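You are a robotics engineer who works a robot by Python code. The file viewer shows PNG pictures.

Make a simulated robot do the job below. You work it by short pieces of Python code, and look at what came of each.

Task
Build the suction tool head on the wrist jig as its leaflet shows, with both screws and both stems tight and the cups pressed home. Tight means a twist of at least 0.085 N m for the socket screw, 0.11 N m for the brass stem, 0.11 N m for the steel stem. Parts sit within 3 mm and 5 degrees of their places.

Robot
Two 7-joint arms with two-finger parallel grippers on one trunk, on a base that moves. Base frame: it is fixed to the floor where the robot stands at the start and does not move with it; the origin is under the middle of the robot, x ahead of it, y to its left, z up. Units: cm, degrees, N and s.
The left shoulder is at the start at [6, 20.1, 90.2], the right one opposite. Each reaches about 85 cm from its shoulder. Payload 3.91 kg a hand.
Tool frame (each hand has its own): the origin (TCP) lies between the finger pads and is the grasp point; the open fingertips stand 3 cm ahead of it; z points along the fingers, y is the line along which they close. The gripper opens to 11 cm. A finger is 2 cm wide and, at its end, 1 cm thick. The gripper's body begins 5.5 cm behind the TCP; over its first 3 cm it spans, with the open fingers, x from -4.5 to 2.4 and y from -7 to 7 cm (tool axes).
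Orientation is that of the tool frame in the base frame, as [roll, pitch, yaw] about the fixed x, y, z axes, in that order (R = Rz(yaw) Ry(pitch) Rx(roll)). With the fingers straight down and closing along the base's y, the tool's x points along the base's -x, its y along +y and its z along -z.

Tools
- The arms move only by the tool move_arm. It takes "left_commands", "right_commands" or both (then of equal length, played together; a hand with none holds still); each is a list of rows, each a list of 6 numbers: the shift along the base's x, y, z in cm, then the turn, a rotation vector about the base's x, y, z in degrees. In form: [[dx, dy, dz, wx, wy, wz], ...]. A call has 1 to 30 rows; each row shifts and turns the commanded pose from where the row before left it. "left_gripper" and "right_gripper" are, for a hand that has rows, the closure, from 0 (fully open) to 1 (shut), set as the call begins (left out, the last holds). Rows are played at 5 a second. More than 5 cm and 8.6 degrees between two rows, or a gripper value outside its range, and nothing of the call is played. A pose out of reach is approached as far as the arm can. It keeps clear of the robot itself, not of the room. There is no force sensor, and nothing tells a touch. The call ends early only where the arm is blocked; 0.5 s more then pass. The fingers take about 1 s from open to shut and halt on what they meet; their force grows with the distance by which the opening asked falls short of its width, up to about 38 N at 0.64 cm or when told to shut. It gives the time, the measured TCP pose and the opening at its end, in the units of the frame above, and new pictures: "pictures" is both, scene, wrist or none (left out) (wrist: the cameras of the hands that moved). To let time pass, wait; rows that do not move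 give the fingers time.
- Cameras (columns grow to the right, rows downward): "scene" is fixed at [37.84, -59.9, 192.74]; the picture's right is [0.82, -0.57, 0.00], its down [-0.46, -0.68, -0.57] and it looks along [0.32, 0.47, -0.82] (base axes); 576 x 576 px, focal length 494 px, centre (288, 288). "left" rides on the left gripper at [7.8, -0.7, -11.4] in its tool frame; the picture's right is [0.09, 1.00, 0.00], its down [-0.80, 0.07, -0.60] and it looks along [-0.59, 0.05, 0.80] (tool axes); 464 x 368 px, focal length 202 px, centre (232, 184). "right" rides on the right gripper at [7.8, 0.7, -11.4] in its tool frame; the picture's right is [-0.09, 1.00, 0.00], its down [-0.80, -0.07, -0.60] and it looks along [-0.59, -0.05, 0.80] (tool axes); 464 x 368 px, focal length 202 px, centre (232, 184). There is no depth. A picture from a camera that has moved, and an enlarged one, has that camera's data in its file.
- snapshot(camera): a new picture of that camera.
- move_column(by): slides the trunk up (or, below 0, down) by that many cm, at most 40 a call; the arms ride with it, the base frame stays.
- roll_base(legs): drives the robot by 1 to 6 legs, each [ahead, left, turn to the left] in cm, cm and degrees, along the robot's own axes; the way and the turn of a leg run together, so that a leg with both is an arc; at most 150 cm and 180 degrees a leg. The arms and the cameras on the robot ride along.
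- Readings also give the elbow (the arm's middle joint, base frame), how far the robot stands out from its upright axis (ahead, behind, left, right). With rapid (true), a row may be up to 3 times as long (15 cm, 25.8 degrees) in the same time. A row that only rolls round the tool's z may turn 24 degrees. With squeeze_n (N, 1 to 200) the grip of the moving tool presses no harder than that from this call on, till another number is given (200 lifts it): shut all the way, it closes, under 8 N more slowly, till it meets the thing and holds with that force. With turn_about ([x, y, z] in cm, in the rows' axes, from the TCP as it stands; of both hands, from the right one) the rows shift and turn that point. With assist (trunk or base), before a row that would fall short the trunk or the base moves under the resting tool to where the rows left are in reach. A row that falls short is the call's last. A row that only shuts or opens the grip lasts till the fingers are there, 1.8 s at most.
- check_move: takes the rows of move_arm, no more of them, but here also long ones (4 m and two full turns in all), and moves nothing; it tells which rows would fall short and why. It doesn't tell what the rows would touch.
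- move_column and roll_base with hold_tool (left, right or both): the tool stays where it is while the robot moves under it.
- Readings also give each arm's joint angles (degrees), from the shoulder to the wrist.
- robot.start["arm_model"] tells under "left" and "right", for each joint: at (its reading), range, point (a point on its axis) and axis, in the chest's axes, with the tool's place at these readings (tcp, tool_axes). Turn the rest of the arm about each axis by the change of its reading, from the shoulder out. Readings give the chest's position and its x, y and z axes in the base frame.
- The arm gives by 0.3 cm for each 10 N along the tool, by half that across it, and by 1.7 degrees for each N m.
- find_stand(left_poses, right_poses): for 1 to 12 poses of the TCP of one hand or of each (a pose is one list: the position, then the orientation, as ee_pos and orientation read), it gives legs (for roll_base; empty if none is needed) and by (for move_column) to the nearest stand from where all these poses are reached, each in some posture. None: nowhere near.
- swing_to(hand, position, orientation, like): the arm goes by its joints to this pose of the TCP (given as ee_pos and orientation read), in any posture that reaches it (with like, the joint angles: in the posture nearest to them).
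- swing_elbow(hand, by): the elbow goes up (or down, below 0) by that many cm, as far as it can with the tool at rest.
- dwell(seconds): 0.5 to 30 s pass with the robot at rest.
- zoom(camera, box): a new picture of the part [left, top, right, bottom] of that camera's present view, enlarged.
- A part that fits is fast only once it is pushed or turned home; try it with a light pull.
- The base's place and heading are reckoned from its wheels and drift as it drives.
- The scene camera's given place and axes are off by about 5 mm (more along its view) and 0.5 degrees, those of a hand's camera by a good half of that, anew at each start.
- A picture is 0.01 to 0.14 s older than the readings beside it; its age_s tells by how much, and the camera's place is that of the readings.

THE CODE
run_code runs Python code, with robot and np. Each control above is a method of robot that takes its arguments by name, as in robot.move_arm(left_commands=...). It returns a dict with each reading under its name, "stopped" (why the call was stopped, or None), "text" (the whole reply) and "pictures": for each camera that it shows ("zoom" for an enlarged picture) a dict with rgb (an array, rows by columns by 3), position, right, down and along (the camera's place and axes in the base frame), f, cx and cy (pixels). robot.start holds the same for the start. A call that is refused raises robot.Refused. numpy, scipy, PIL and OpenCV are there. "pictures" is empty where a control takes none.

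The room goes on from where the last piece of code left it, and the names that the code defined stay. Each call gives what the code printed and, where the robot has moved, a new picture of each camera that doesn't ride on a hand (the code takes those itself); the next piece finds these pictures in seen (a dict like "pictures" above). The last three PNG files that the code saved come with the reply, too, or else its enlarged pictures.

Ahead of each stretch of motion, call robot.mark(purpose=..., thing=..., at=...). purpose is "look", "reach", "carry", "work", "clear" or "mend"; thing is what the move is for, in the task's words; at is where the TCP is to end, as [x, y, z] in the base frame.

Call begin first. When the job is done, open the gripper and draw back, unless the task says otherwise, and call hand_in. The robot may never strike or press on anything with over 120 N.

Request:
begin()

```text
The code runs in /workdir/runs/start0.
t: 0.0
left_ee_pos: [44.93, 23.56, 113.79]
left_orientation: [179.9, -0.1, -180.0]
left_width: 10.98
left_joint angles: [-16.7, 19.5, 0.9, 50.0, -21.5, 115.1, 9.2]
left_elbow: [16.57, 27.71, 121.07]
right_ee_pos: [35.69, -12.08, 112.11]
right_orientation: [179.9, -0.1, -179.9]
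right_width: 10.99
right_joint angles: [-26.3, 10.3, 13.0, 72.7, -18.8, 109.4, 35.0]
right_elbow: [11.34, -29.17, 122.15]
trunk travel left (down, up): [-34.6, 24.4]
robot x, y, heading: [-0.24, 0.18, 0.0]
stands out: [49.4, 28.7, 34.9, 37.0]
chest position: [0.04, -0.01, 90.18]
chest axes: [[1.0, 0.0, -0.0015], [0.0, 1.0, -0.0002], [0.0015, 0.0002, 1.0]]
at 0 s; pictures: scene
```

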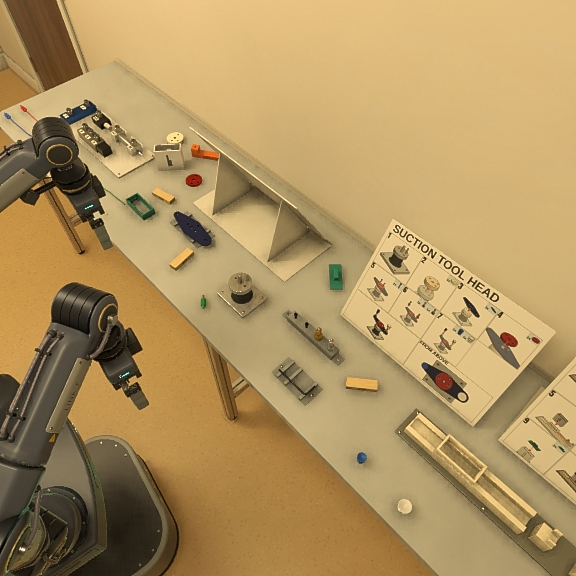

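```python
from PIL import Image
def sv(p,name):
    Image.fromarray(p['rgb']).save(name)
def zm(cam,box,name):
    r=robot.zoom(camera=cam,box=box)
    p=r['pictures']['zoom']; sv(p,name); return p
print(robot.start.keys())
print({k:v for k,v in robot.start.items() if k not in('pictures',)})
z1=zm('scene',[335,210,565,440],'a.png')
z2=zm('scene',[350,230,460,340],'b.png')
z3=zm('scene',[425,270,535,380],'c.png')
print(z1['rgb'].shape)
```

```text
dict_keys(['stopped', 'text', 't', 'left_ee_pos', 'left_orientation', 'left_width', 'left_joint angles', 'left_elbow', 'right_ee_pos', 'right_orientation', 'right_width', 'right_joint angles', 'right_elbow', 'trunk travel left (down, up)', 'robot x, y, heading', 'stands out', 'chest position', 'chest axes', 'pictures', 'arm_model'])
{'stopped': None, 'text': 't: 0.0\nleft_ee_pos: [44.93, 23.56, 113.79]\nleft_orientation: [179.9, -0.1, -180.0]\nleft_width: 10.98\nleft_joint angles: [-16.7, 19.5, 0.9, 50.0, -21.5, 115.1, 9.2]\nleft_elbow: [16.57, 27.71, 121.07]\nright_ee_pos: [35.69, -12.08, 112.11]\nright_orientation: [179.9, -0.1, -179.9]\nright_width: 10.99\nright_joint angles: [-26.3, 10.3, 13.0, 72.7, -18.8, 109.4, 35.0]\nright_elbow: [11.34, -29.17, 122.15]\ntrunk travel left (down, up): [-34.6, 24.4]\nrobot x, y, heading: [-0.24, 0.18, 0.0]\nstands out: [49.4, 28.7, 34.9, 37.0]\nchest position: [0.04, -0.01, 90.18]\nchest axes: [[1.0, 0.0, -0.0015], [0.0, 1.0, -0.0002], [0.0015, 0.0002, 1.0]]', 't': 0.0, 'left_ee_pos': [44.93, 23.56, 113.79], 'left_orientation': [179.9, -0.1, -180.0], 'left_width': 10.98, 'left_joint angles': [-16.7, 19.5, 0.9, 50.0, -21.5, 115.1, 9.2], 'left_elbow': [16.57, 27.71, 121.07], 'right_ee_pos': [35.69, -12.08, 112.11], 'right_orientation': [179.9, -0.1, -179.9], 'right_width': 10.99, 'right_joint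 angles': [-26.3, 10.3, 13.0, 72.7, -18.8, 109.4, 35.0], 'right_elbow': [11.34, -29.17, 122.15], 'trunk travel left (down, up)': [-34.6, 24.4], 'robot x, y, heading': [-0.24, 0.18, 0.0], 'stands out': [49.4, 28.7, 34.9, 37.0], 'chest position': [0.04, -0.01, 90.18], 'chest axes': [[1.0, 0.0, -0.0015], [0.0, 1.0, -0.0002], [0.0015, 0.0002, 1.0]], 'arm_model': {'left': {'at': [-16.72, 19.55, 0.9, 50.04, -21.51, 115.07, 9.18], 'range': [[-129.0, 129.0], [-84.0, 118.0], [-147.0, 147.0], [2.0, 152.0], [-164.0, 164.0], [-115.0, 115.0], [-172.0, 172.0]], 'point': [[5.89, 14.61, -15.09], [5.86, 20.13, 0.03], [9.1, 22.48, 9.35], [16.65, 27.99, 31.09], [25.57, 26.54, 35.34], [44.52, 23.48, 44.36], [44.53, 23.48, 37.36]], 'axis': [[-0.0014, 0.3428, 0.9394], [0.2883, 0.8997, -0.3278], [-0.319, -0.2326, -0.9188], [0.3025, 0.8938, -0.3313], [-0.8933, 0.1446, -0.4255], [0.1595, 0.9872, 0.0005], [-0.0021, -0.0002, 1.0]], 'slides': [False, False, False, False, False, False, False], 'tcp': [44.56, 23.48, 23.86], 'tool_axes': [[-1.0, 0.0, -0.0021], [0.0, 1.0, 0.0002], [0.0021, 0.0002, -1.0]]}, 'right': {'at': [-26.27, 10.28, 13.04, 72.7, -18.79, 109.37, 34.97], 'range': [[-129.0, 129.0], [-84.0, 118.0], [-147.0, 147.0], [2.0, 152.0], [-164.0, 164.0], [-115.0, 115.0], [-172.0, 172.0]], 'point': [[5.89, -14.63, -15.09], [5.86, -20.15, 0.03], [7.47, -22.82, 9.68], [11.23, -29.05, 32.19], [18.94, -23.66, 35.52], [35.33, -12.19, 42.59], [35.34, -12.19, 35.59]], 'axis': [[0.0014, 0.343, -0.9393], [-0.4431, 0.8423, 0.307], [0.1587, -0.2633, 0.9516], [-0.6307, 0.7145, 0.3029], [0.7725, 0.5406, 0.3333], [-0.5731, 0.8195, -0.0009], [0.002, 0.0003, -1.0]], 'slides': [False, False, False, False, False, False, False], 'tcp': [35.37, -12.18, 22.09], 'tool_axes': [[-1.0, 0.0, -0.002], [0.0, 1.0, 0.0003],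 [0.002, 0.0003, -1.0]]}}}
(576, 576, 3)
at 0 s; pictures: a.png, b.png, c.png
```

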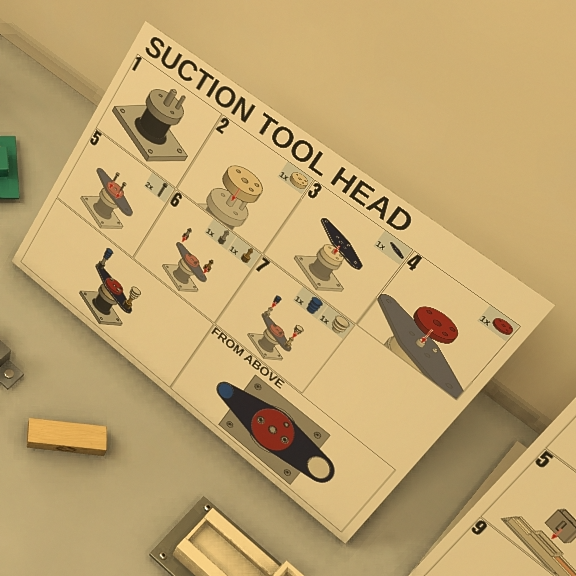

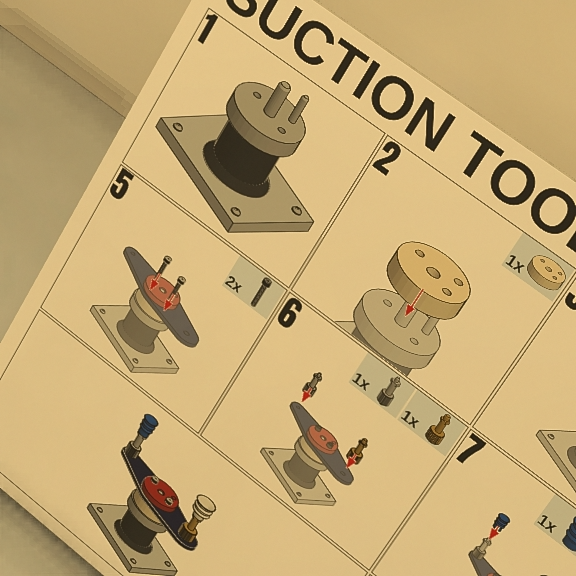

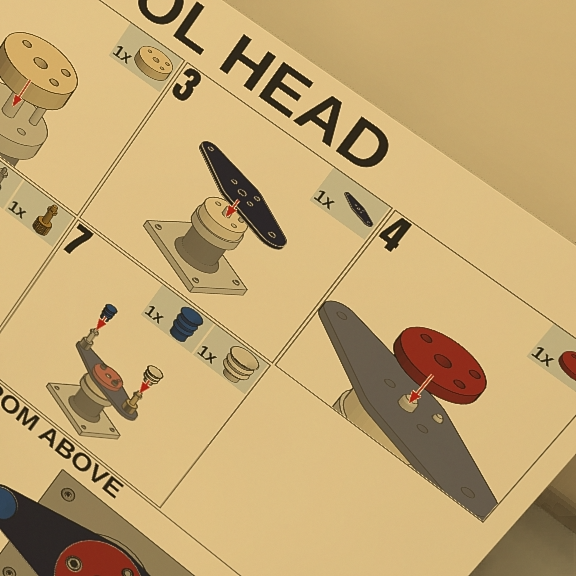

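```python
z1=zm('scene',[400,330,496,426],'a.png')
z2=zm('scene',[385,285,481,381],'b.png')
z3=zm('scene',[345,260,441,356],'c.png')
```

```text
at 0 s; pictures: a.png, b.png, c.png
```

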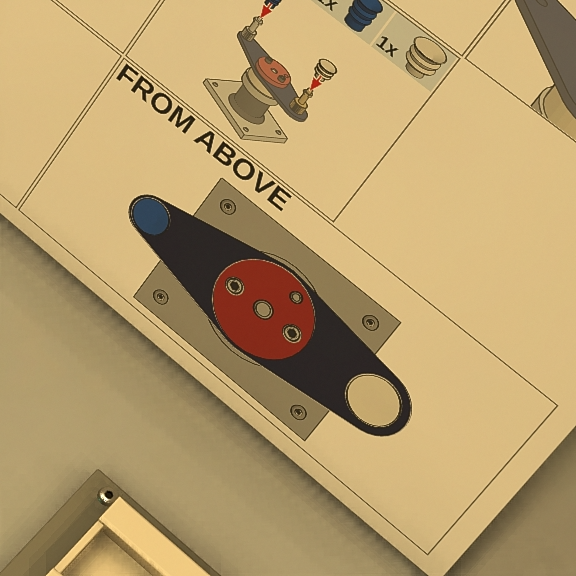

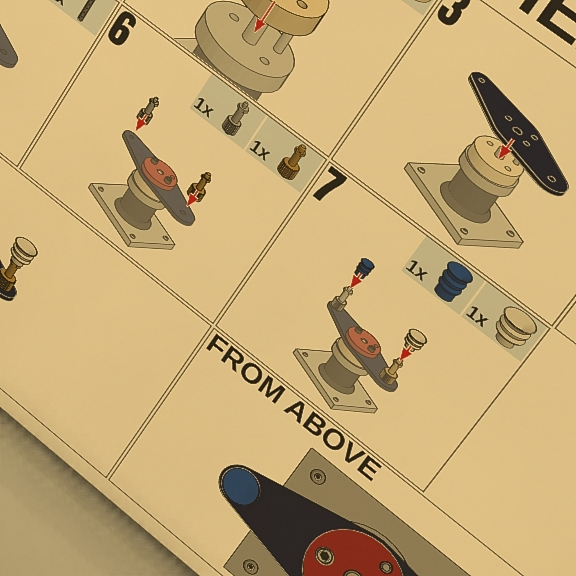

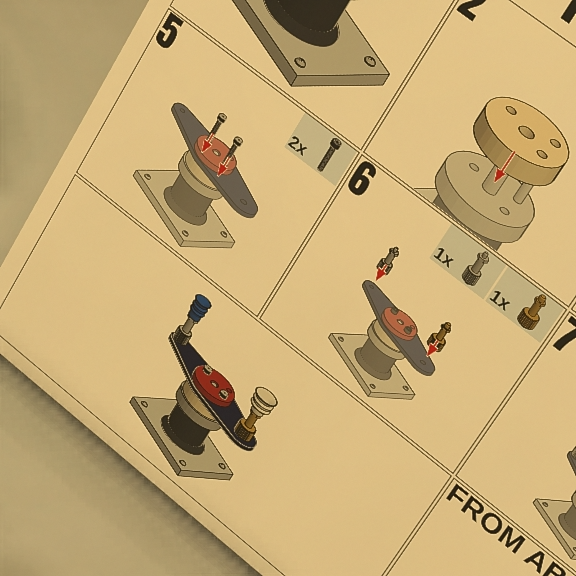

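```python
z1=zm('scene',[190,250,286,346],'a.png')
z2=zm('scene',[265,300,375,410],'b.png')
z3=zm('scene',[120,120,260,280],'c.png')
```

```text
at 0 s; pictures: a.png, b.png, c.png
```

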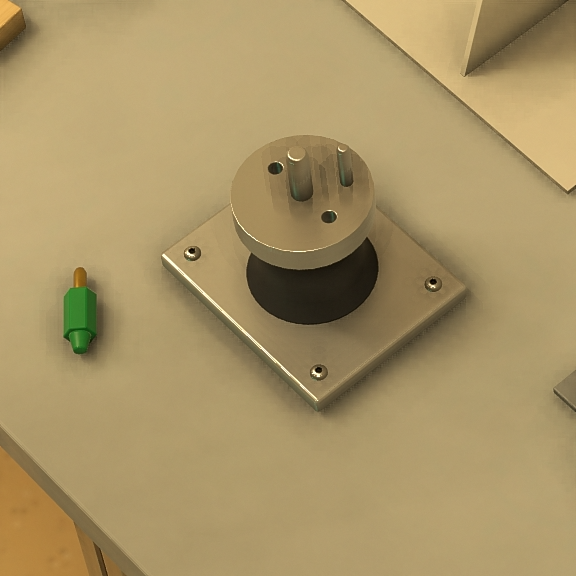

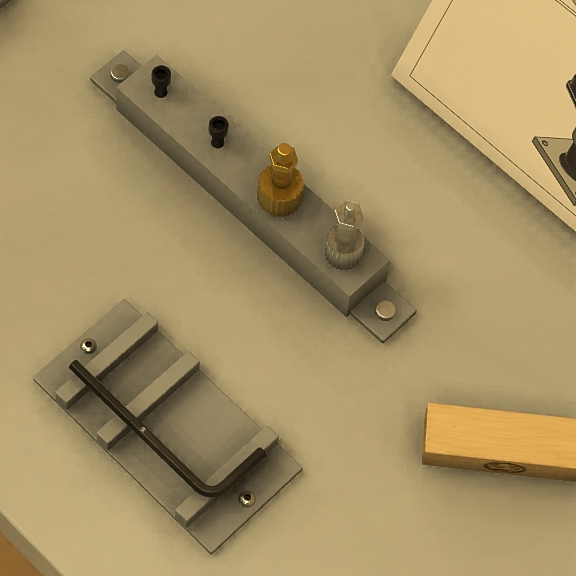

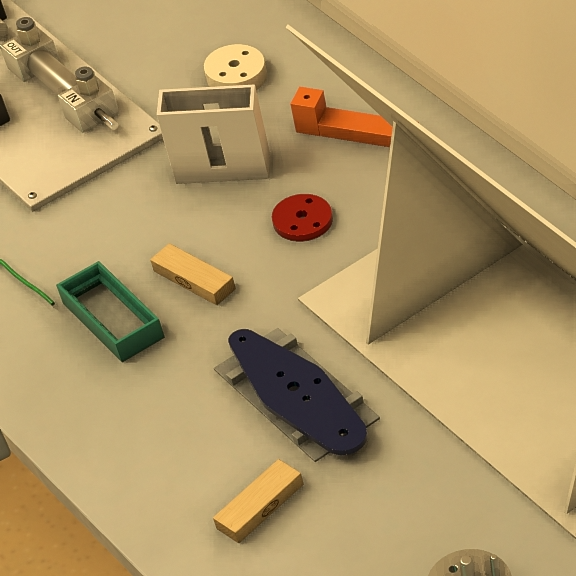

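```python
z1=zm('scene',[335,435,431,531],'a.png')
z2=zm('scene',[140,115,236,211],'b.png')
z3=zm('scene',[150,185,246,281],'c.png')
print({k:v for k,v in z1.items() if k!='rgb'})
print({k:v for k,v in robot.start['pictures']['scene'].items() if k!='rgb'})
```

```text
{'position': array([ 37.84, -59.9 , 192.74]), 'right': array([ 0.824 , -0.5665,  0.    ]), 'down': array([-0.4649, -0.6762, -0.5716]), 'along': array([ 0.3238,  0.471 , -0.8205]), 'f': 2962.5, 'cx': -282.0, 'cy': -882.0, 'age_s': 0.033}
{'position': array([ 37.84, -59.9 , 192.74]), 'right': array([ 0.824 , -0.5665,  0.    ]), 'down': array([-0.4649, -0.6762, -0.5716]), 'along': array([ 0.3238,  0.471 , -0.8205]), 'f': 493.8, 'cx': 288.0, 'cy': 288.0, 'age_s': 0.033}
at 0 s; pictures: a.png, b.png, c.png
```

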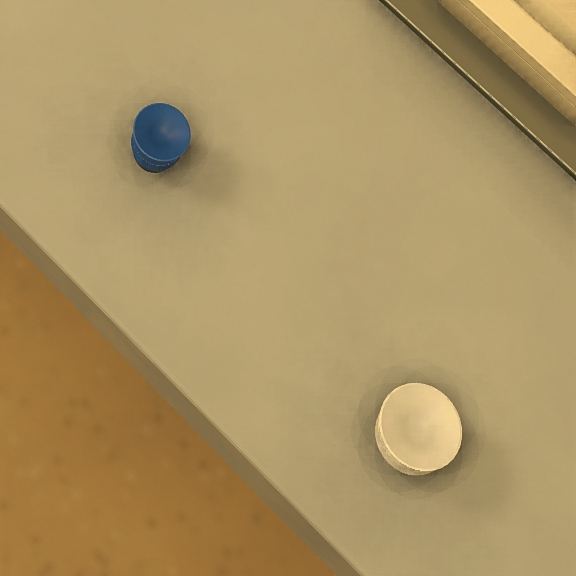

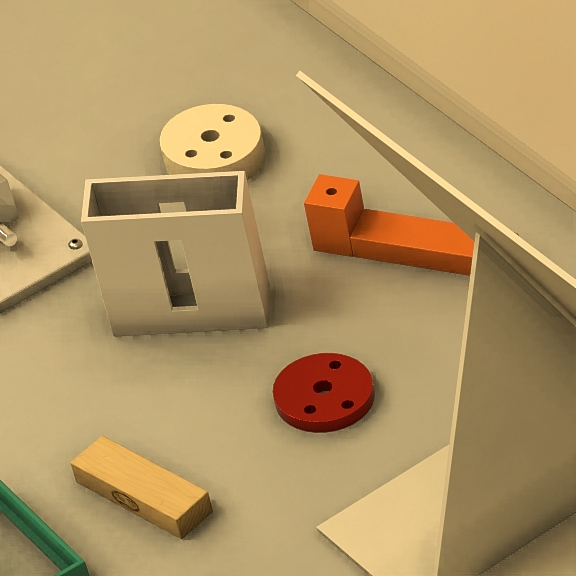

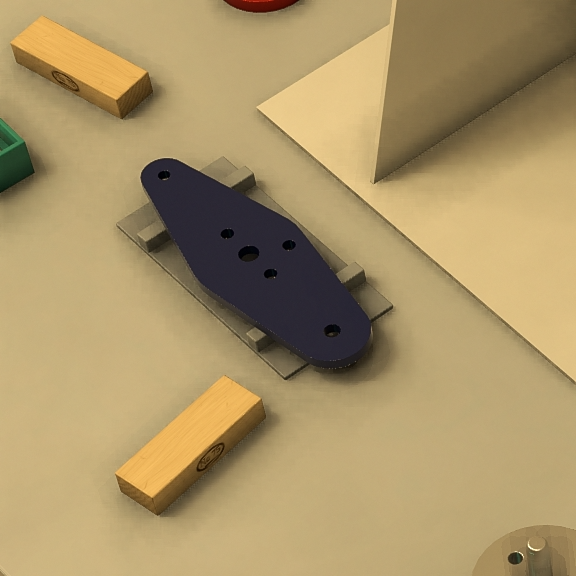

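```python
L0=robot.snapshot(camera='left')['pictures']['left']
R0=robot.snapshot(camera='right')['pictures']['right']
S0=robot.start['pictures']['scene']
def up(p,name,s=2):
    im=Image.fromarray(p['rgb']); im.resize((im.width*s,im.height*s),Image.LANCZOS).save(name)
up(L0,'a.png');up(R0,'b.png');up(S0,'c.png')
for p in (L0,R0): print({k:v for k,v in p.items() if k!='rgb'})
```

```text
{'position': array([ 37.22,  22.77, 125.21]), 'right': array([-8.780e-02,  9.961e-01,  6.000e-04]), 'down': array([0.8008, 0.0703, 0.5947]), 'along': array([ 0.5924,  0.0527, -0.804 ]), 'f': 202.4, 'cx': 232.0, 'cy': 184.0, 'age_s': 0.045}
{'position': array([ 27.82, -11.59, 123.42]), 'right': array([8.850e-02, 9.961e-01, 7.000e-04]), 'down': array([ 0.801 , -0.0716,  0.5944]), 'along': array([ 0.5921, -0.052 , -0.8042]), 'f': 202.4, 'cx': 232.0, 'cy': 184.0, 'age_s': 0.022}
at 0 s; pictures: a.png, b.png, c.png
```

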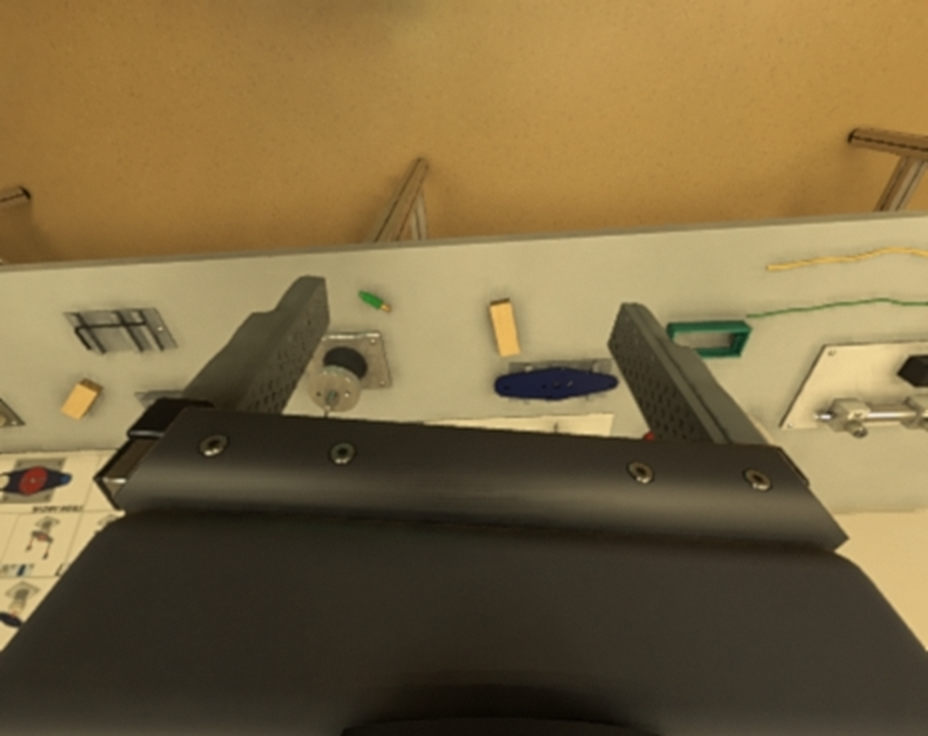

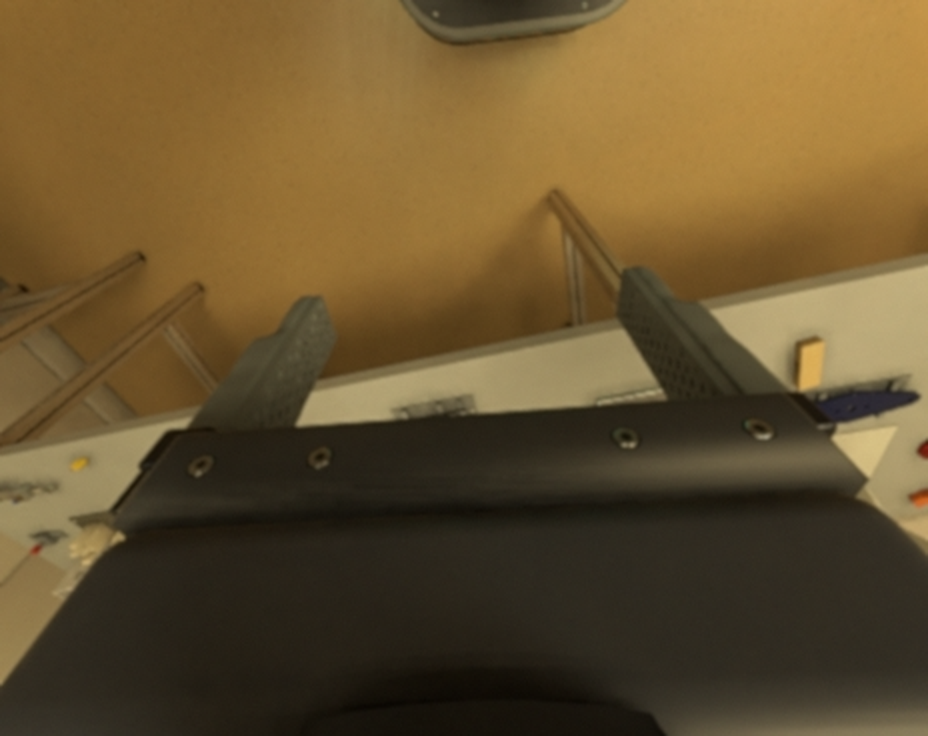

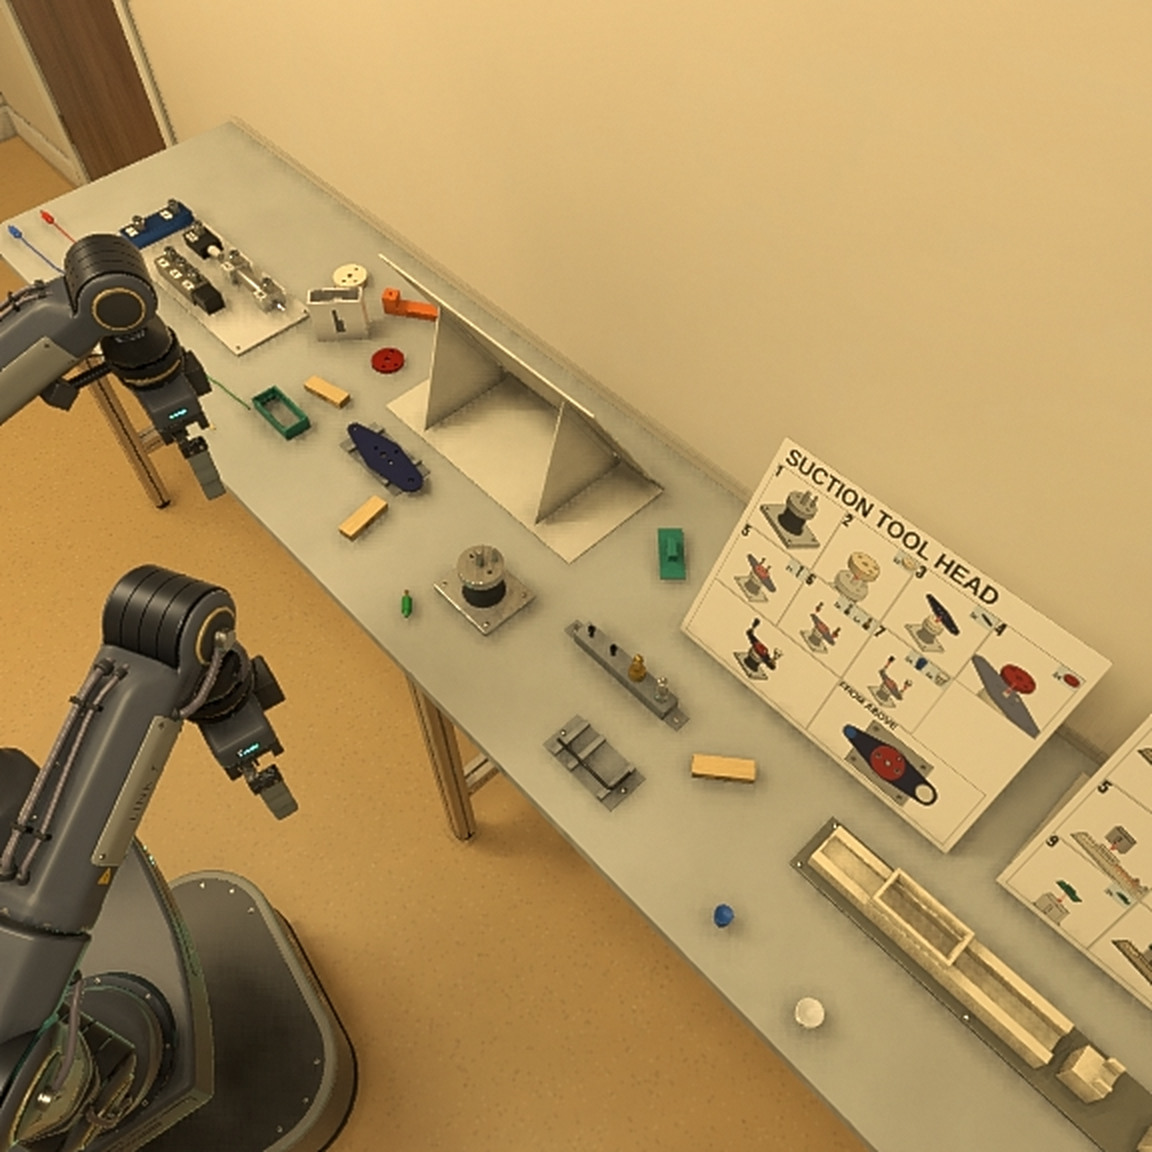

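```python
import cv2
from scipy.spatial.transform import Rotation as Rot
from scipy.optimize import least_squares
def ray(p,u,v):
    d=np.array(p['along'])+np.array(p['right'])*(u-p['cx'])/p['f']+np.array(p['down'])*(v-p['cy'])/p['f']
    return np.array(p['position'],float),d/np.linalg.norm(d)
def onz(p,u,v,z):
    o,d=ray(p,u,v); return o+d*(z-o[2])/d[2]
def proj(p,X):
    X=np.asarray(X,float)-np.array(p['position'])
    w=X@np.array(p['along'])
    return np.stack([p['cx']+p['f']*(X@np.array(p['right']))/w,p['cy']+p['f']*(X@np.array(p['down']))/w],-1)
def tri(*obs):
    A=np.zeros((3,3));b=np.zeros(3);rs=[]
    for p,u,v in obs:
        o,d=ray(p,u,v);M=np.eye(3)-np.outer(d,d);A+=M;b+=M@o;rs.append((o,M))
    X=np.linalg.solve(A,b)
    return X,[float(np.linalg.norm(M@(X-o))) for o,M in rs]
np.set_printoptions(precision=3,suppress=True,linewidth=150)
SJ=zm('scene',[190,250,286,346],'x.png')
SR=zm('scene',[265,300,375,410],'x.png')
SP=zm('scene',[150,185,246,281],'x.png')
SD=zm('scene',[140,115,236,211],'x.png')
SC=zm('scene',[335,435,431,531],'x.png')
LJ=zm('left',[135,140,215,220],'a.png')
LP=zm('left',[235,140,325,220],'b.png')
LK=zm('left',[20,140,100,220],'c.png')
print(LJ['rgb'].shape,LJ['f'],LP['rgb'].shape)
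```

```text
(368, 464, 3) 930.8 (368, 464, 3)
at 0 s; pictures: a.png, b.png, c.png
```

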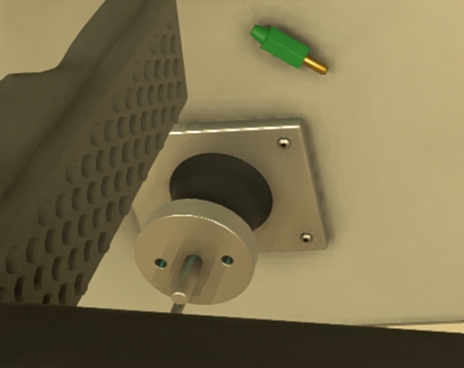

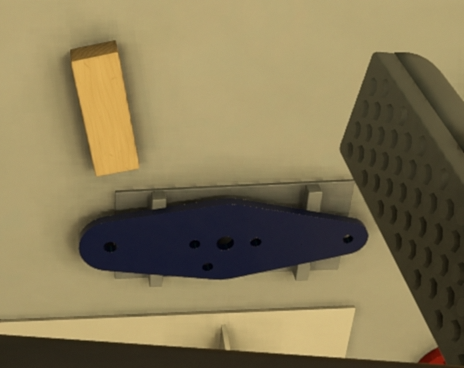

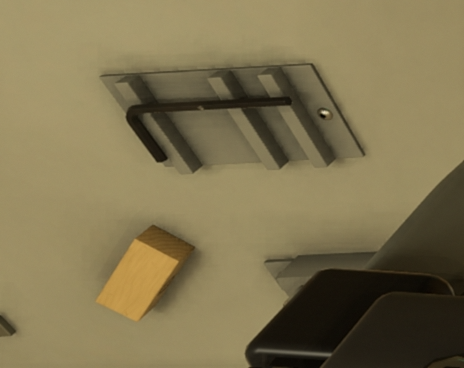

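```python
T={}
for n,a,b in [('jigscrew',(SJ,192,253),(LJ,284,143)),('hole+y',(SJ,275,168),(LJ,227,260)),('hole-y',(SJ,329,216),(LJ,160,263)),('pin',(SJ,296,153),(LJ,179,298)),
 ('pl_narrow',(SP,163,175),(LP,348,239)),('pl_s1',(SP,227,233),(LP,256,242)),('pl_c',(SP,248,253),(LP,225,243)),('pl_pin',(SP,289,245),(LP,207,267)),('pl_s2',(SP,270,273),(LP,195,244)),('pl_wide',(SP,332,330),(LP,110,247)),
 ('keyscrew',(SR,88,346),(LK,325,114)),('keyend',(SR,73,364),(LK,290,101)),('keyshort',(SR,262,452),(LK,162,159)),('keycorner',(SR,33,379),(LK,311,64)),('keycorner2',(SR,213,552),(LK,100,75)),
 ('plcorner',(SP,287,377),(LP,115,191))]:
    X,r=tri(a,b);T[n]=X;print(n,X,np.round(r,2))
```

```text
jigscrew [66.408 13.446 81.065] [0.21 0.21]
hole+y [70.145 11.353 87.098] [0.18 0.18]
hole-y [70.724  7.778 87.082] [0.14 0.14]
pin [70.414  9.579 89.979] [0.16 0.16]
pl_narrow [69.25  45.206 82.62 ] [0.29 0.29]
pl_s1 [70.129 40.031 82.393] [0.26 0.26]
pl_c [70.358 38.234 82.404] [0.26 0.26]
pl_pin [72.301 37.578 82.375] [0.26 0.26]
pl_s2 [70.659 36.523 82.311] [0.26 0.26]
pl_wide [71.412 31.591 82.219] [0.24 0.24]
keyscrew [ 67.608 -13.96   80.111] [0.1 0.1]
keyend [ 66.238 -14.743  81.12 ] [0.1 0.1]
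keyshort [ 70.881 -23.415  81.136] [0.03 0.03]
keycorner [ 64.561 -13.801  79.854] [0.1 0.1]
keycorner2 [ 66.475 -25.674  79.788] [0.04 0.04]
plcorner [68.652 31.654 80.393] [0.2 0.2]
at 0 s; pictures: none, as the robot has not moved
```

```python
def P(p,u,v,z,n=''):
    X=onz(p,u,v,z);print(n,X);return X
zt=80.1
P(SD,210,136,zt+1.6,'spacer c');P(SD,229,118,zt+1.6,' h');P(SD,191,153,zt+1.6,' h');P(SD,226,154,zt+1.6,' h')
P(SD,160,141,zt+1.6,' edge');P(SD,261,134,zt+1.6,' edge')
P(SD,322,386,zt+.9,'red c');P(SD,335,365,zt+.9,' h');P(SD,310,409,zt+.9,' h');P(SD,347,404,zt+.9,' h')
P(SD,273,391,zt+.9,' edge');P(SD,373,384,zt+.9,' edge')
P(SD,113,335,zt,'box bl');P(SD,267,327,zt,'box br')
for h in (6,7,8,9): P(SD,83,220,zt+h,'box tl');P(SD,243,211,zt+h,'box tr');P(SD,85,179,zt+h,'box tl back');P(SD,246,172,zt+h,'box tr back')
P(SD,314,249,zt,'orange');P(SD,470,274,zt,'orange')
P(SD,317,528,zt,'stand corner')
P(S0,569/2,561/2,zt,'stand corner');P(S0,662/2,491/2,zt,'stand corner')
P(S0,428/2,429/2,zt,'rib foot');P(S0,538/2,522/2,zt,'rib foot')
P(SC,161,131,zt+2.5,'blue');P(SC,420,427,zt+2.2,'white')
P(SR,161,74,zt+4,'screw1');P(SR,218,125,zt+4,'screw2');P(SR,284,152,zt+6,'brass');P(SR,350,210,zt+6,'steel')
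P(SR,91,77,zt,'rack');P(SR,383,343,zt,'rack');P(SR,416,313,zt,'rack')
P(S0,682/2,629/2,zt,'leaflet');P(S0,946/2,851/2,zt,'leaflet')
P(S0,700/2,1000/2,zt,'edge?');P(S0,400/2,664/2,zt,'edge');P(S0,0,245/2,zt,'edge');P(S0,875/2,1151/2,zt,'edge')
P(S0,232/2,118/2,zt,'back corner');P(S0,750/2,500/2,zt,'back')
z1=zm('scene',[180,115,350,285],'a.png')
z1=zm('scene',[0,280,296,576],'b.png')
```

```text
spacer c [85.379 78.635 81.7  ]
 h [87.036 79.465 81.7  ]
 h [83.78  77.893 81.7  ]
 h [85.403 76.67  81.7  ]
 edge [82.789 79.872 81.7  ]
 edge [87.899 77.12  81.7  ]
red c [81.058 57.205 81.   ]
 h [82.429 58.265 81.   ]
 h [79.673 55.989 81.   ]
 h [81.503 55.2   81.   ]
 edge [78.682 58.364 81.   ]
 edge [83.415 55.774 81.   ]
box bl [73.787 68.332 80.1  ]
box br [81.136 64.068 80.1  ]
box tl [74.573 70.714 86.1  ]
box tr [82.078 66.452 86.1  ]
box tl back [76.155 73.754 86.1  ]
box tr back [83.722 69.266 86.1  ]
box tl [74.228 69.489 87.1  ]
box tr [81.663 65.267 87.1  ]
box tl back [75.796 72.5   87.1  ]
box tr back [83.292 68.055 87.1  ]
box tl [73.884 68.264 88.1  ]
box tr [81.248 64.082 88.1  ]
box tl back [75.437 71.247 88.1  ]
box tr back [82.862 66.844 88.1  ]
box tl [73.54  67.039 89.1  ]
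box tr [80.833 62.897 89.1  ]
box tl back [75.077 69.994 89.1  ]
box tr back [82.431 65.632 89.1  ]
orange [86.378 68.346 80.1  ]
orange [92.635 61.48  80.1  ]
stand corner [76.06  48.762 80.1  ]
stand corner [82.937  7.434 80.1  ]
stand corner [101.449  10.179  80.1  ]
rib foot [79.12  40.659 80.1  ]
rib foot [83.155 15.708 80.1  ]
blue [ 69.068 -43.089  82.6  ]
white [ 70.12  -55.991  82.3  ]
screw1 [77.7   -5.458 84.1  ]
screw2 [78.313 -9.425 84.1  ]
brass [ 79.282 -13.339  86.1  ]
steel [ 79.963 -17.605  86.1  ]
rack [76.113 -1.572 80.1  ]
rack [ 79.238 -21.867  80.1  ]
rack [ 81.525 -21.511  80.1  ]
leaflet [ 89.092 -10.419  80.1  ]
leaflet [ 95.68  -51.797  80.1  ]
edge? [ 61.899 -48.322  80.1  ]
edge [55.358  6.242 80.1  ]
edge [ 37.666 124.22   80.1  ]
edge [ 67.394 -69.101  80.1  ]
back corner [ 89.024 139.233  80.1  ]
back [111.059   1.493  80.1  ]
at 0 s; pictures: a.png, b.png
```

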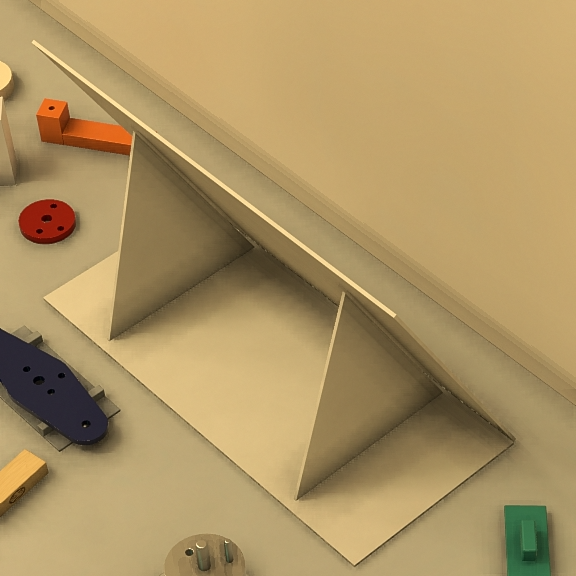

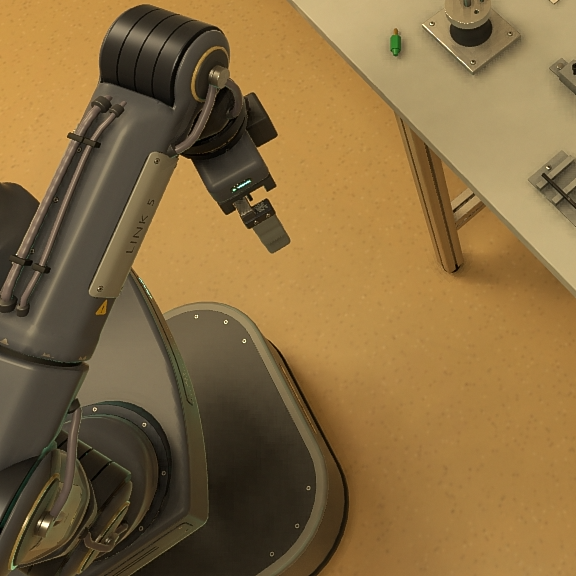

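```python
th=np.radians(9.0)
Rb=np.array([[np.cos(th),-np.sin(th),0],[np.sin(th),np.cos(th),0],[0,0,1]])
def B(X): return Rb.T@np.asarray(X,float)
def W(X): return Rb@np.asarray(X,float)
print('leg',B(onz(S0,462/2,836/2,0)),B(onz(S0,163/2,504/2,0)))
print('leg L',B(onz(L0,422/2,160/2,0)),B(onz(L0,855/2,137/2,0)),B(onz(L0,25/2,193/2,0)))
print('leg R',B(onz(R0,553/2,192/2,0)),B(onz(R0,200/2,287/2,0)),B(onz(R0,141/2,256/2,0)))
for z in (10,20,25,30): print(z,'base front',onz(R0,510/2,40/2,z),onz(S0,350/2,1050/2,z),onz(S0,270/2,900/2,z))
def fs(l=None,r=None):
    k={}
    if l:k['left_poses']=l
    if r:k['right_poses']=r
    try:
        o=robot.find_stand(**k);print(o['text'])
    except Exception as e: print('ERR',e)
fs(l=[[85.4,78.6,83.2,180,0,189]])
fs(l=[[85.4,78.6,83.2,180,0,189],[85.4,78.6,95,180,0,189]])
fs(l=[[85.4,78.6,83.2,180,0,189]],r=[[81,57.2,83.2,180,0,189]])
fs(l=[[81,57.2,83.2,180,0,189],[70.4,9.6,92,180,0,189],[70.4,38.2,84,180,0,189]])
fs(l=[[81,57.2,83.2,180,0,189],[70.4,9.6,92,180,0,189],[85.4,78.6,83.2,180,0,189]])
fs(r=[[70.4,9.6,92,180,0,189],[80,-17.6,86,180,0,189],[70,-56,84,180,0,189]])
```

```text
leg [59.971  1.878  0.   ] [ 60.522 119.491   0.   ]
leg L [59.971  3.642  0.   ] [ 62.508 121.281   0.   ] [  60.574 -112.857    0.   ]
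leg R [59.473  2.148  0.   ] [  60.673 -114.333    0.   ] [  46.905 -125.787    0.   ]
10 base front [23.685 -1.074 10.   ] [ 23.17  -13.817  10.   ] [22.607 17.089 10.   ]
20 base front [24.05  -2.001 20.   ] [ 23.973 -16.339  20.   ] [23.44  12.876 20.   ]
25 base front [24.232 -2.465 25.   ] [ 24.374 -17.6    25.   ] [23.857 10.77  25.   ]
30 base front [24.414 -2.929 30.   ] [ 24.776 -18.861  30.   ] [24.274  8.663 30.   ]
legs: [[37.5, 37.5, 0.0]]
by: -10.0
legs: [[37.5, 37.5, 0.0]]
by: 20.0
legs: [[37.5, 45.0, 0.0]]
by: 20.0
legs: [[22.5, 22.5, 0.0], [0.0, 0.0, -15.0]]
by: 10.0
legs: [[37.5, 37.5, 0.0], [0.0, 0.0, -15.0]]
by: 20.0
legs: [[30.0, -7.5, 0.0]]
by: 10.0
at 0 s; pictures: scene
```

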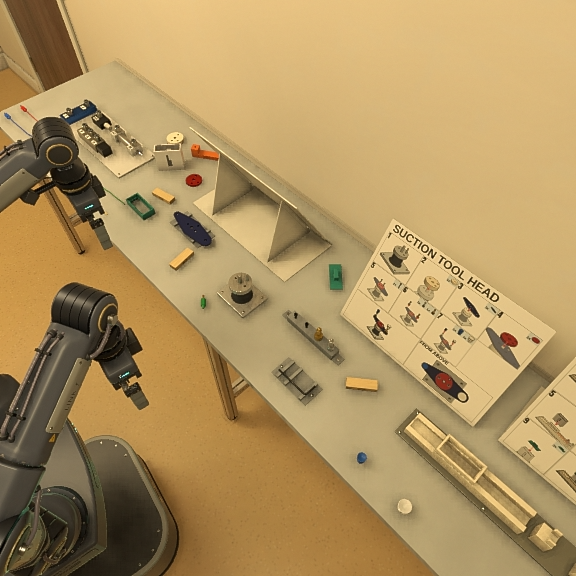

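```python
ZS=zm('scene',[180,115,350,285],'x.png')
def onplane(p,u,v,n,c):
    o,d=ray(p,u,v); n=np.asarray(n,float); return o+d*(c-o@n)/(d@n)
ey=Rb[:,1];ex=Rb[:,0]
c1=B(onz(ZS,513,438,80.1));c2=B(onz(ZS,44,298,80.1));print(c1,c2,B(onz(ZS,356,565,80.1)))
print('top R',B(onplane(ZS,395,315,ey,c1[1])),'top L',B(onplane(ZS,34,42,ey,c2[1])))
f1=B(onz(ZS,298,498,80.3));print('rib',f1,B(onplane(ZS,343,293,ey,f1[1])))
AM=robot.start['arm_model']
def fk(hand,q,pts=False):
    m=AM[hand];Rr=np.eye(3);t=np.zeros(3);out=[]
    for i in range(7):
        a=np.array(m['axis'][i]);a=a/np.linalg.norm(a);p=np.array(m['point'][i])
        out.append(Rr@p+t)
        Ri=Rot.from_rotvec(a*np.radians(q[i]-m['at'][i])).as_matrix()
        t=Rr@(p-Ri@p)+t;Rr=Rr@Ri
    pos=Rr@np.array(m['tcp'])+t;Rt=Rr@np.array(m['tool_axes']).T
    return (pos,Rt,out) if pts else (pos,Rt)
def ik(hand,pos,Rt,q0=None):
    m=AM[hand];q0=np.array(m['at'] if q0 is None else q0,float);rg=np.array(m['range'])
    def f(q):
        p,R_=fk(hand,q)
        return np.r_[p-pos,np.degrees(Rot.from_matrix(R_@Rt.T).as_rotvec())*0.5,(q-q0)*0.002]
    s=least_squares(f,np.clip(q0,rg[:,0]+.1,rg[:,1]-.1),bounds=(rg[:,0],rg[:,1]))
    return s.x,np.linalg.norm(s.fun[:6])
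def Rdown(yaw):  # yaw 0: hand camera on the -x side
    return Rot.from_euler('xyz',[180,0,180+yaw],degrees=True).as_matrix()
def test(hand,stand,head,col,Xb,yaw):
    Rh=Rot.from_euler('z',head,degrees=True).as_matrix()
    p=Rh.T@(np.array(Xb,float)-np.array([stand[0],stand[1],90.18+col]))
    q,e=ik(hand,p,Rh.T@Rdown(yaw))
    el=Rh@fk(hand,q,True)[2][3]+np.array([stand[0],stand[1],90.18+col])
    return np.round(q),round(e,2),np.round(el)
for st,hd,col in [((30,27),-15,10),((30,30),-9,10),((31,32),-9,5)]:
    print(st,hd,col)
    for n,X,y in [('spacer',(96.6,64.3,83.4),-36),('spacer up',(93,64.3,95),-36),('cap',(89,43.8,83.4),-30),('plate',(75.5,26.8,84.7),-90),('plate',(75.5,26.8,84.7),90),('jig',(71,-1.5,90.5),36),('jig',(71,-1.5,98),36),('jig',(71,-1.5,98),-90)]:
        print('  ',n,*test('left',st,hd,col,X,y))
```

```text
[102.228  -5.572  80.1  ] [82.804 36.247 80.1  ] [82.902 -6.056 80.1  ]
top R [ 87.352  -5.572 105.947] top L [ 86.973  36.247 106.398]
rib [84.033  2.331 80.3  ] [ 89.586   2.331 100.819]
(30, 27) -15 10
   spacer [ 33.  52.   4.  49. -22.  70. -46.] 0.0 [ 68.  59. 115.]
   spacer up [ 30.  38.   1.  55. -19.  78. -47.] 0.0 [ 63.  58. 122.]
   cap [ 12.  41.   1.  84. -26.  53. -11.] 0.0 [ 65.  52. 122.]
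   plate [ -2.  39.  17. 105. -40.  50. -30.] 0.0 [ 64.  48. 125.]
   plate [-43.  45. -40. 105.  11.  42. 109.] 0.0 [ 56.  33. 128.]
   jig [-47.  64.  -9.  60.  -7.  70.  97.] 0.0 [ 57.  24. 122.]
   jig [-48.  61.  -7.  53.  -9.  81.  97.] 0.0 [ 56.  25. 123.]
   jig [-38.  61.  16.  53. -28.  84. -20.] 0.0 [ 60.  28. 122.]
(30, 30) -9 10
   spacer [ 23.  57.   5.  46. -24.  71. -41.] 0.0 [ 67.  62. 114.]
   spacer up [ 20.  42.   4.  53. -22.  80. -42.] 0.0 [ 62.  61. 121.]
   cap [  4.  48.   4.  78. -28.  57.  -6.] 0.0 [ 65.  54. 121.]
   plate [ -9.  47.  19.  97. -41.  54. -28.] 0.0 [ 64.  49. 123.]
   plate [-47.  51. -34.  97.  10.  46. 113.] 0.0 [ 55.  36. 127.]
   jig [-51.  75.  -4.  42.  -9.  79.  97.] 0.0 [ 56.  25. 117.]
   jig [-51.  73.  -2.  32. -11.  91.  97.] 0.0 [ 56.  26. 118.]
   jig [-47.  74.  14.  32. -25.  92. -25.] 0.0 [ 58.  27. 117.]
(31, 32) -9 5
   spacer [ 20.  51.   5.  50. -24.  74. -39.] 0.0 [ 67.  63. 112.]
   spacer up [ 16.  38.   3.  52. -21.  85. -40.] 0.0 [ 62.  62. 118.]
   cap [ -0.  43.   4.  79. -26.  62.  -5.] 0.0 [ 64.  56. 118.]
   plate [-14.  43.  20.  95. -36.  61. -28.] 0.0 [ 63.  51. 120.]
   plate [-49.  45. -31.  95.   4.  53. 121.] 0.0 [ 54.  40. 124.]
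   jig [-52.  77.  -1.  29. -11.  90.  98.] 0.0 [ 56.  26. 111.]
   jig [-53.  84.   5.   2. -17. 110.  96.] 0.23 [ 56.  24. 108.]
   jig [-53.  84.   6.   2. -18. 110. -30.] 0.23 [ 56.  24. 108.]
at 0 s; pictures: x.png
```

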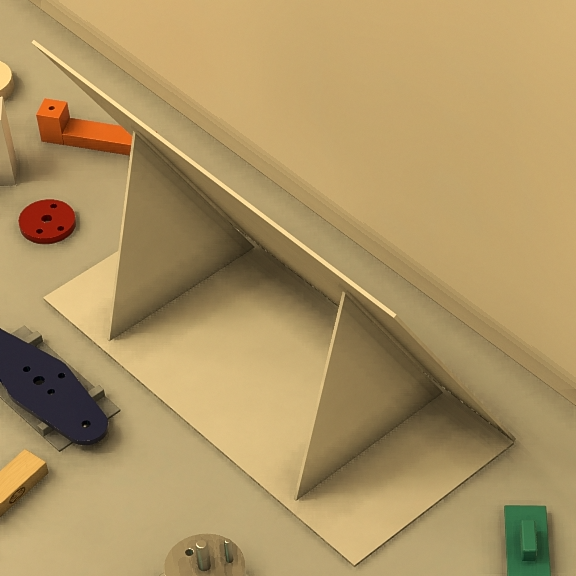

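```python
from PIL import ImageDraw
def pose(r,h):
    return np.array(r[h+'_ee_pos'],float),Rot.from_euler('xyz',r[h+'_orientation'],degrees=True).as_matrix()
def overlay(p,name,pts=(),lines=(),s=1):
    im=Image.fromarray(p['rgb']); im=im.resize((im.width*s,im.height*s),Image.LANCZOS); d=ImageDraw.Draw(im)
    for X in pts:
        u,v=proj(p,X)*s; d.ellipse([u-2,v-2,u+2,v+2],outline=(255,0,255))
    for L in lines:
        uv=proj(p,np.array(L))*s; d.line([tuple(x) for x in uv],fill=(0,255,0),width=1)
    im.save(name)
for h,box,n in (('left',[0,110,150,260],'a.png'),('right',[35,275,185,425],'b.png')):
    z=zm('scene',box,'x.png');p0,R0_=pose(robot.start,h)
    Ls=[[p0+R0_@np.array([0,0,3]),p0+R0_@np.array([0,0,-20.5])]]
    for zz in(-5.5,-8.5): Ls.append([p0+R0_@np.array([x,y,zz]) for x,y in[(-4.5,-7),(2.4,-7),(2.4,7),(-4.5,7),(-4.5,-7)]])
    overlay(z,n,[p0,p0+R0_@np.array([7.8,0,-11.4]),p0+R0_@np.array([0,0,-20.5]),p0+R0_@np.array([-7,0,-13])],Ls,s=2)
import os; os.remove('x.png')
```

```text
at 0 s; pictures: a.png, b.png
```

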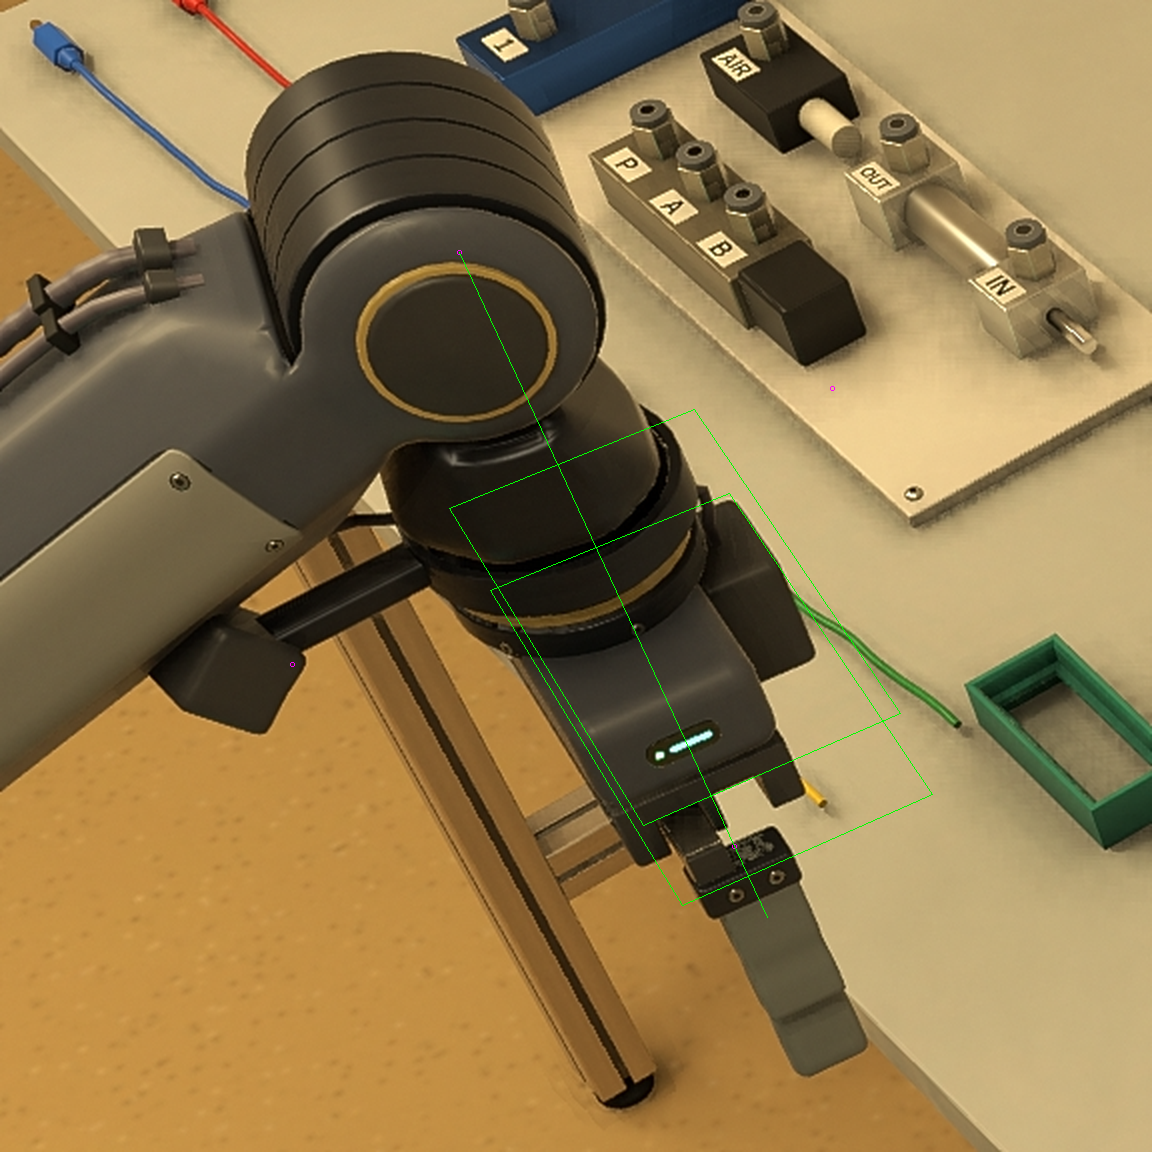

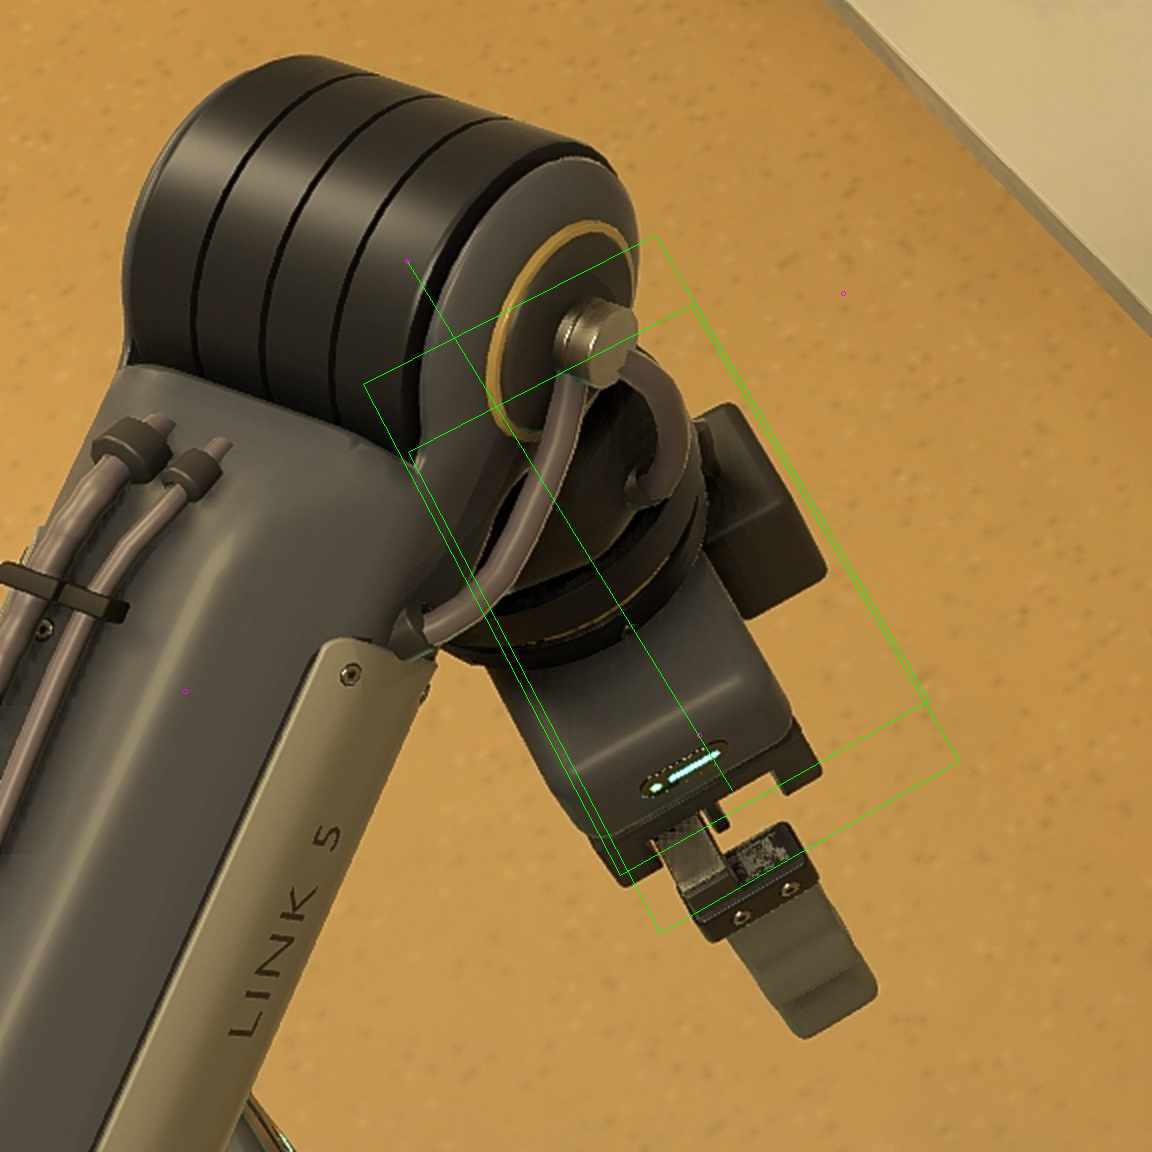

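```python
ST={'last':robot.start}
def show(r):
    print('t',r['t'],'stopped',r['stopped'],'L',r['left_ee_pos'],r['left_orientation'],'w',r['left_width'],'q',r['left_joint angles'],'el',r['left_elbow'])
    ST['last']=r
robot.mark(purpose='reach',thing='spacer',at=[85.4,78.6,83.4])
r=robot.move_column(by=10);show(r)
r=robot.roll_base(legs=[[27,28.5,0]]);show(r);print(r['text'])
```

```text
t 1.8 stopped None L [44.98, 23.44, 123.87] [179.9, -0.1, -180.0] w 10.98 q [-16.7, 19.6, 0.8, 49.9, -21.5, 115.2, 9.2] el [16.93, 28.02, 131.17]
t 4.3 stopped None L [72.2, 51.94, 123.91] [-180.0, -0.1, -179.7] w 10.98 q [-16.8, 19.5, 0.9, 49.9, -21.5, 115.3, 9.2] el [44.13, 56.5, 131.09]
t: 4.3
left_ee_pos: [72.2, 51.94, 123.91]
left_orientation: [-180.0, -0.1, -179.7]
left_width: 10.98
left_joint angles: [-16.8, 19.5, 0.9, 49.9, -21.5, 115.3, 9.2]
left_elbow: [44.13, 56.5, 131.09]
right_ee_pos: [63.19, 16.23, 122.12]
right_orientation: [-179.9, -0.1, -179.8]
right_width: 10.99
right_joint angles: [-26.6, 10.2, 12.7, 72.7, -18.7, 109.5, 35.0]
right_elbow: [39.12, -0.42, 132.53]
trunk travel left (down, up): [-44.6, 14.4]
robot x, y, heading: [27.27, 28.41, 0.3]
stands out: [49.3, 28.7, 34.8, 37.1]
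chest position: [27.68, 28.23, 100.17]
chest axes: [[1.0, 0.0054, -0.0011], [-0.0054, 1.0, 0.0002], [0.0011, -0.0002, 1.0]]
at 4 s; pictures: scene
```

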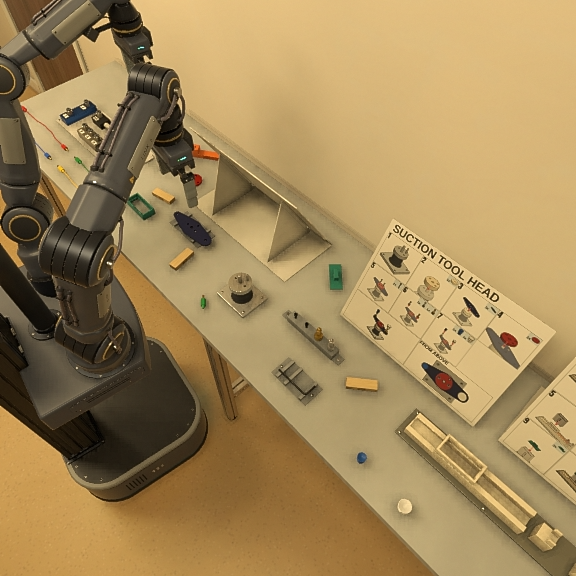

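```python
def snap(cam):
    r=robot.snapshot(camera=cam);p=r['pictures'][cam];p['r']={k:v for k,v in r.items() if k not in('pictures','text')};return p
L1=snap('left');R1=snap('right')
print(L1['r'])
up(L1,'a.png');up(R1,'b.png')
for n,X in [('spacer',[85.4,78.6,81.7]),('cap',[81,57.2,81]),('plate',[70.4,38.2,82.4]),('jig',[70.4,9.6,87])]:
    print(n,proj(L1,X),proj(R1,X))
```

```text
{'stopped': None, 'taken': ''}
spacer [322.34  138.072] [461.387 146.017]
cap [249.089 114.54 ] [386.327 136.005]
plate [172.236  61.18 ] [324.885 103.066]
jig [20.74  48.147] [205.952 118.924]
at 4 s; pictures: a.png, b.png
```

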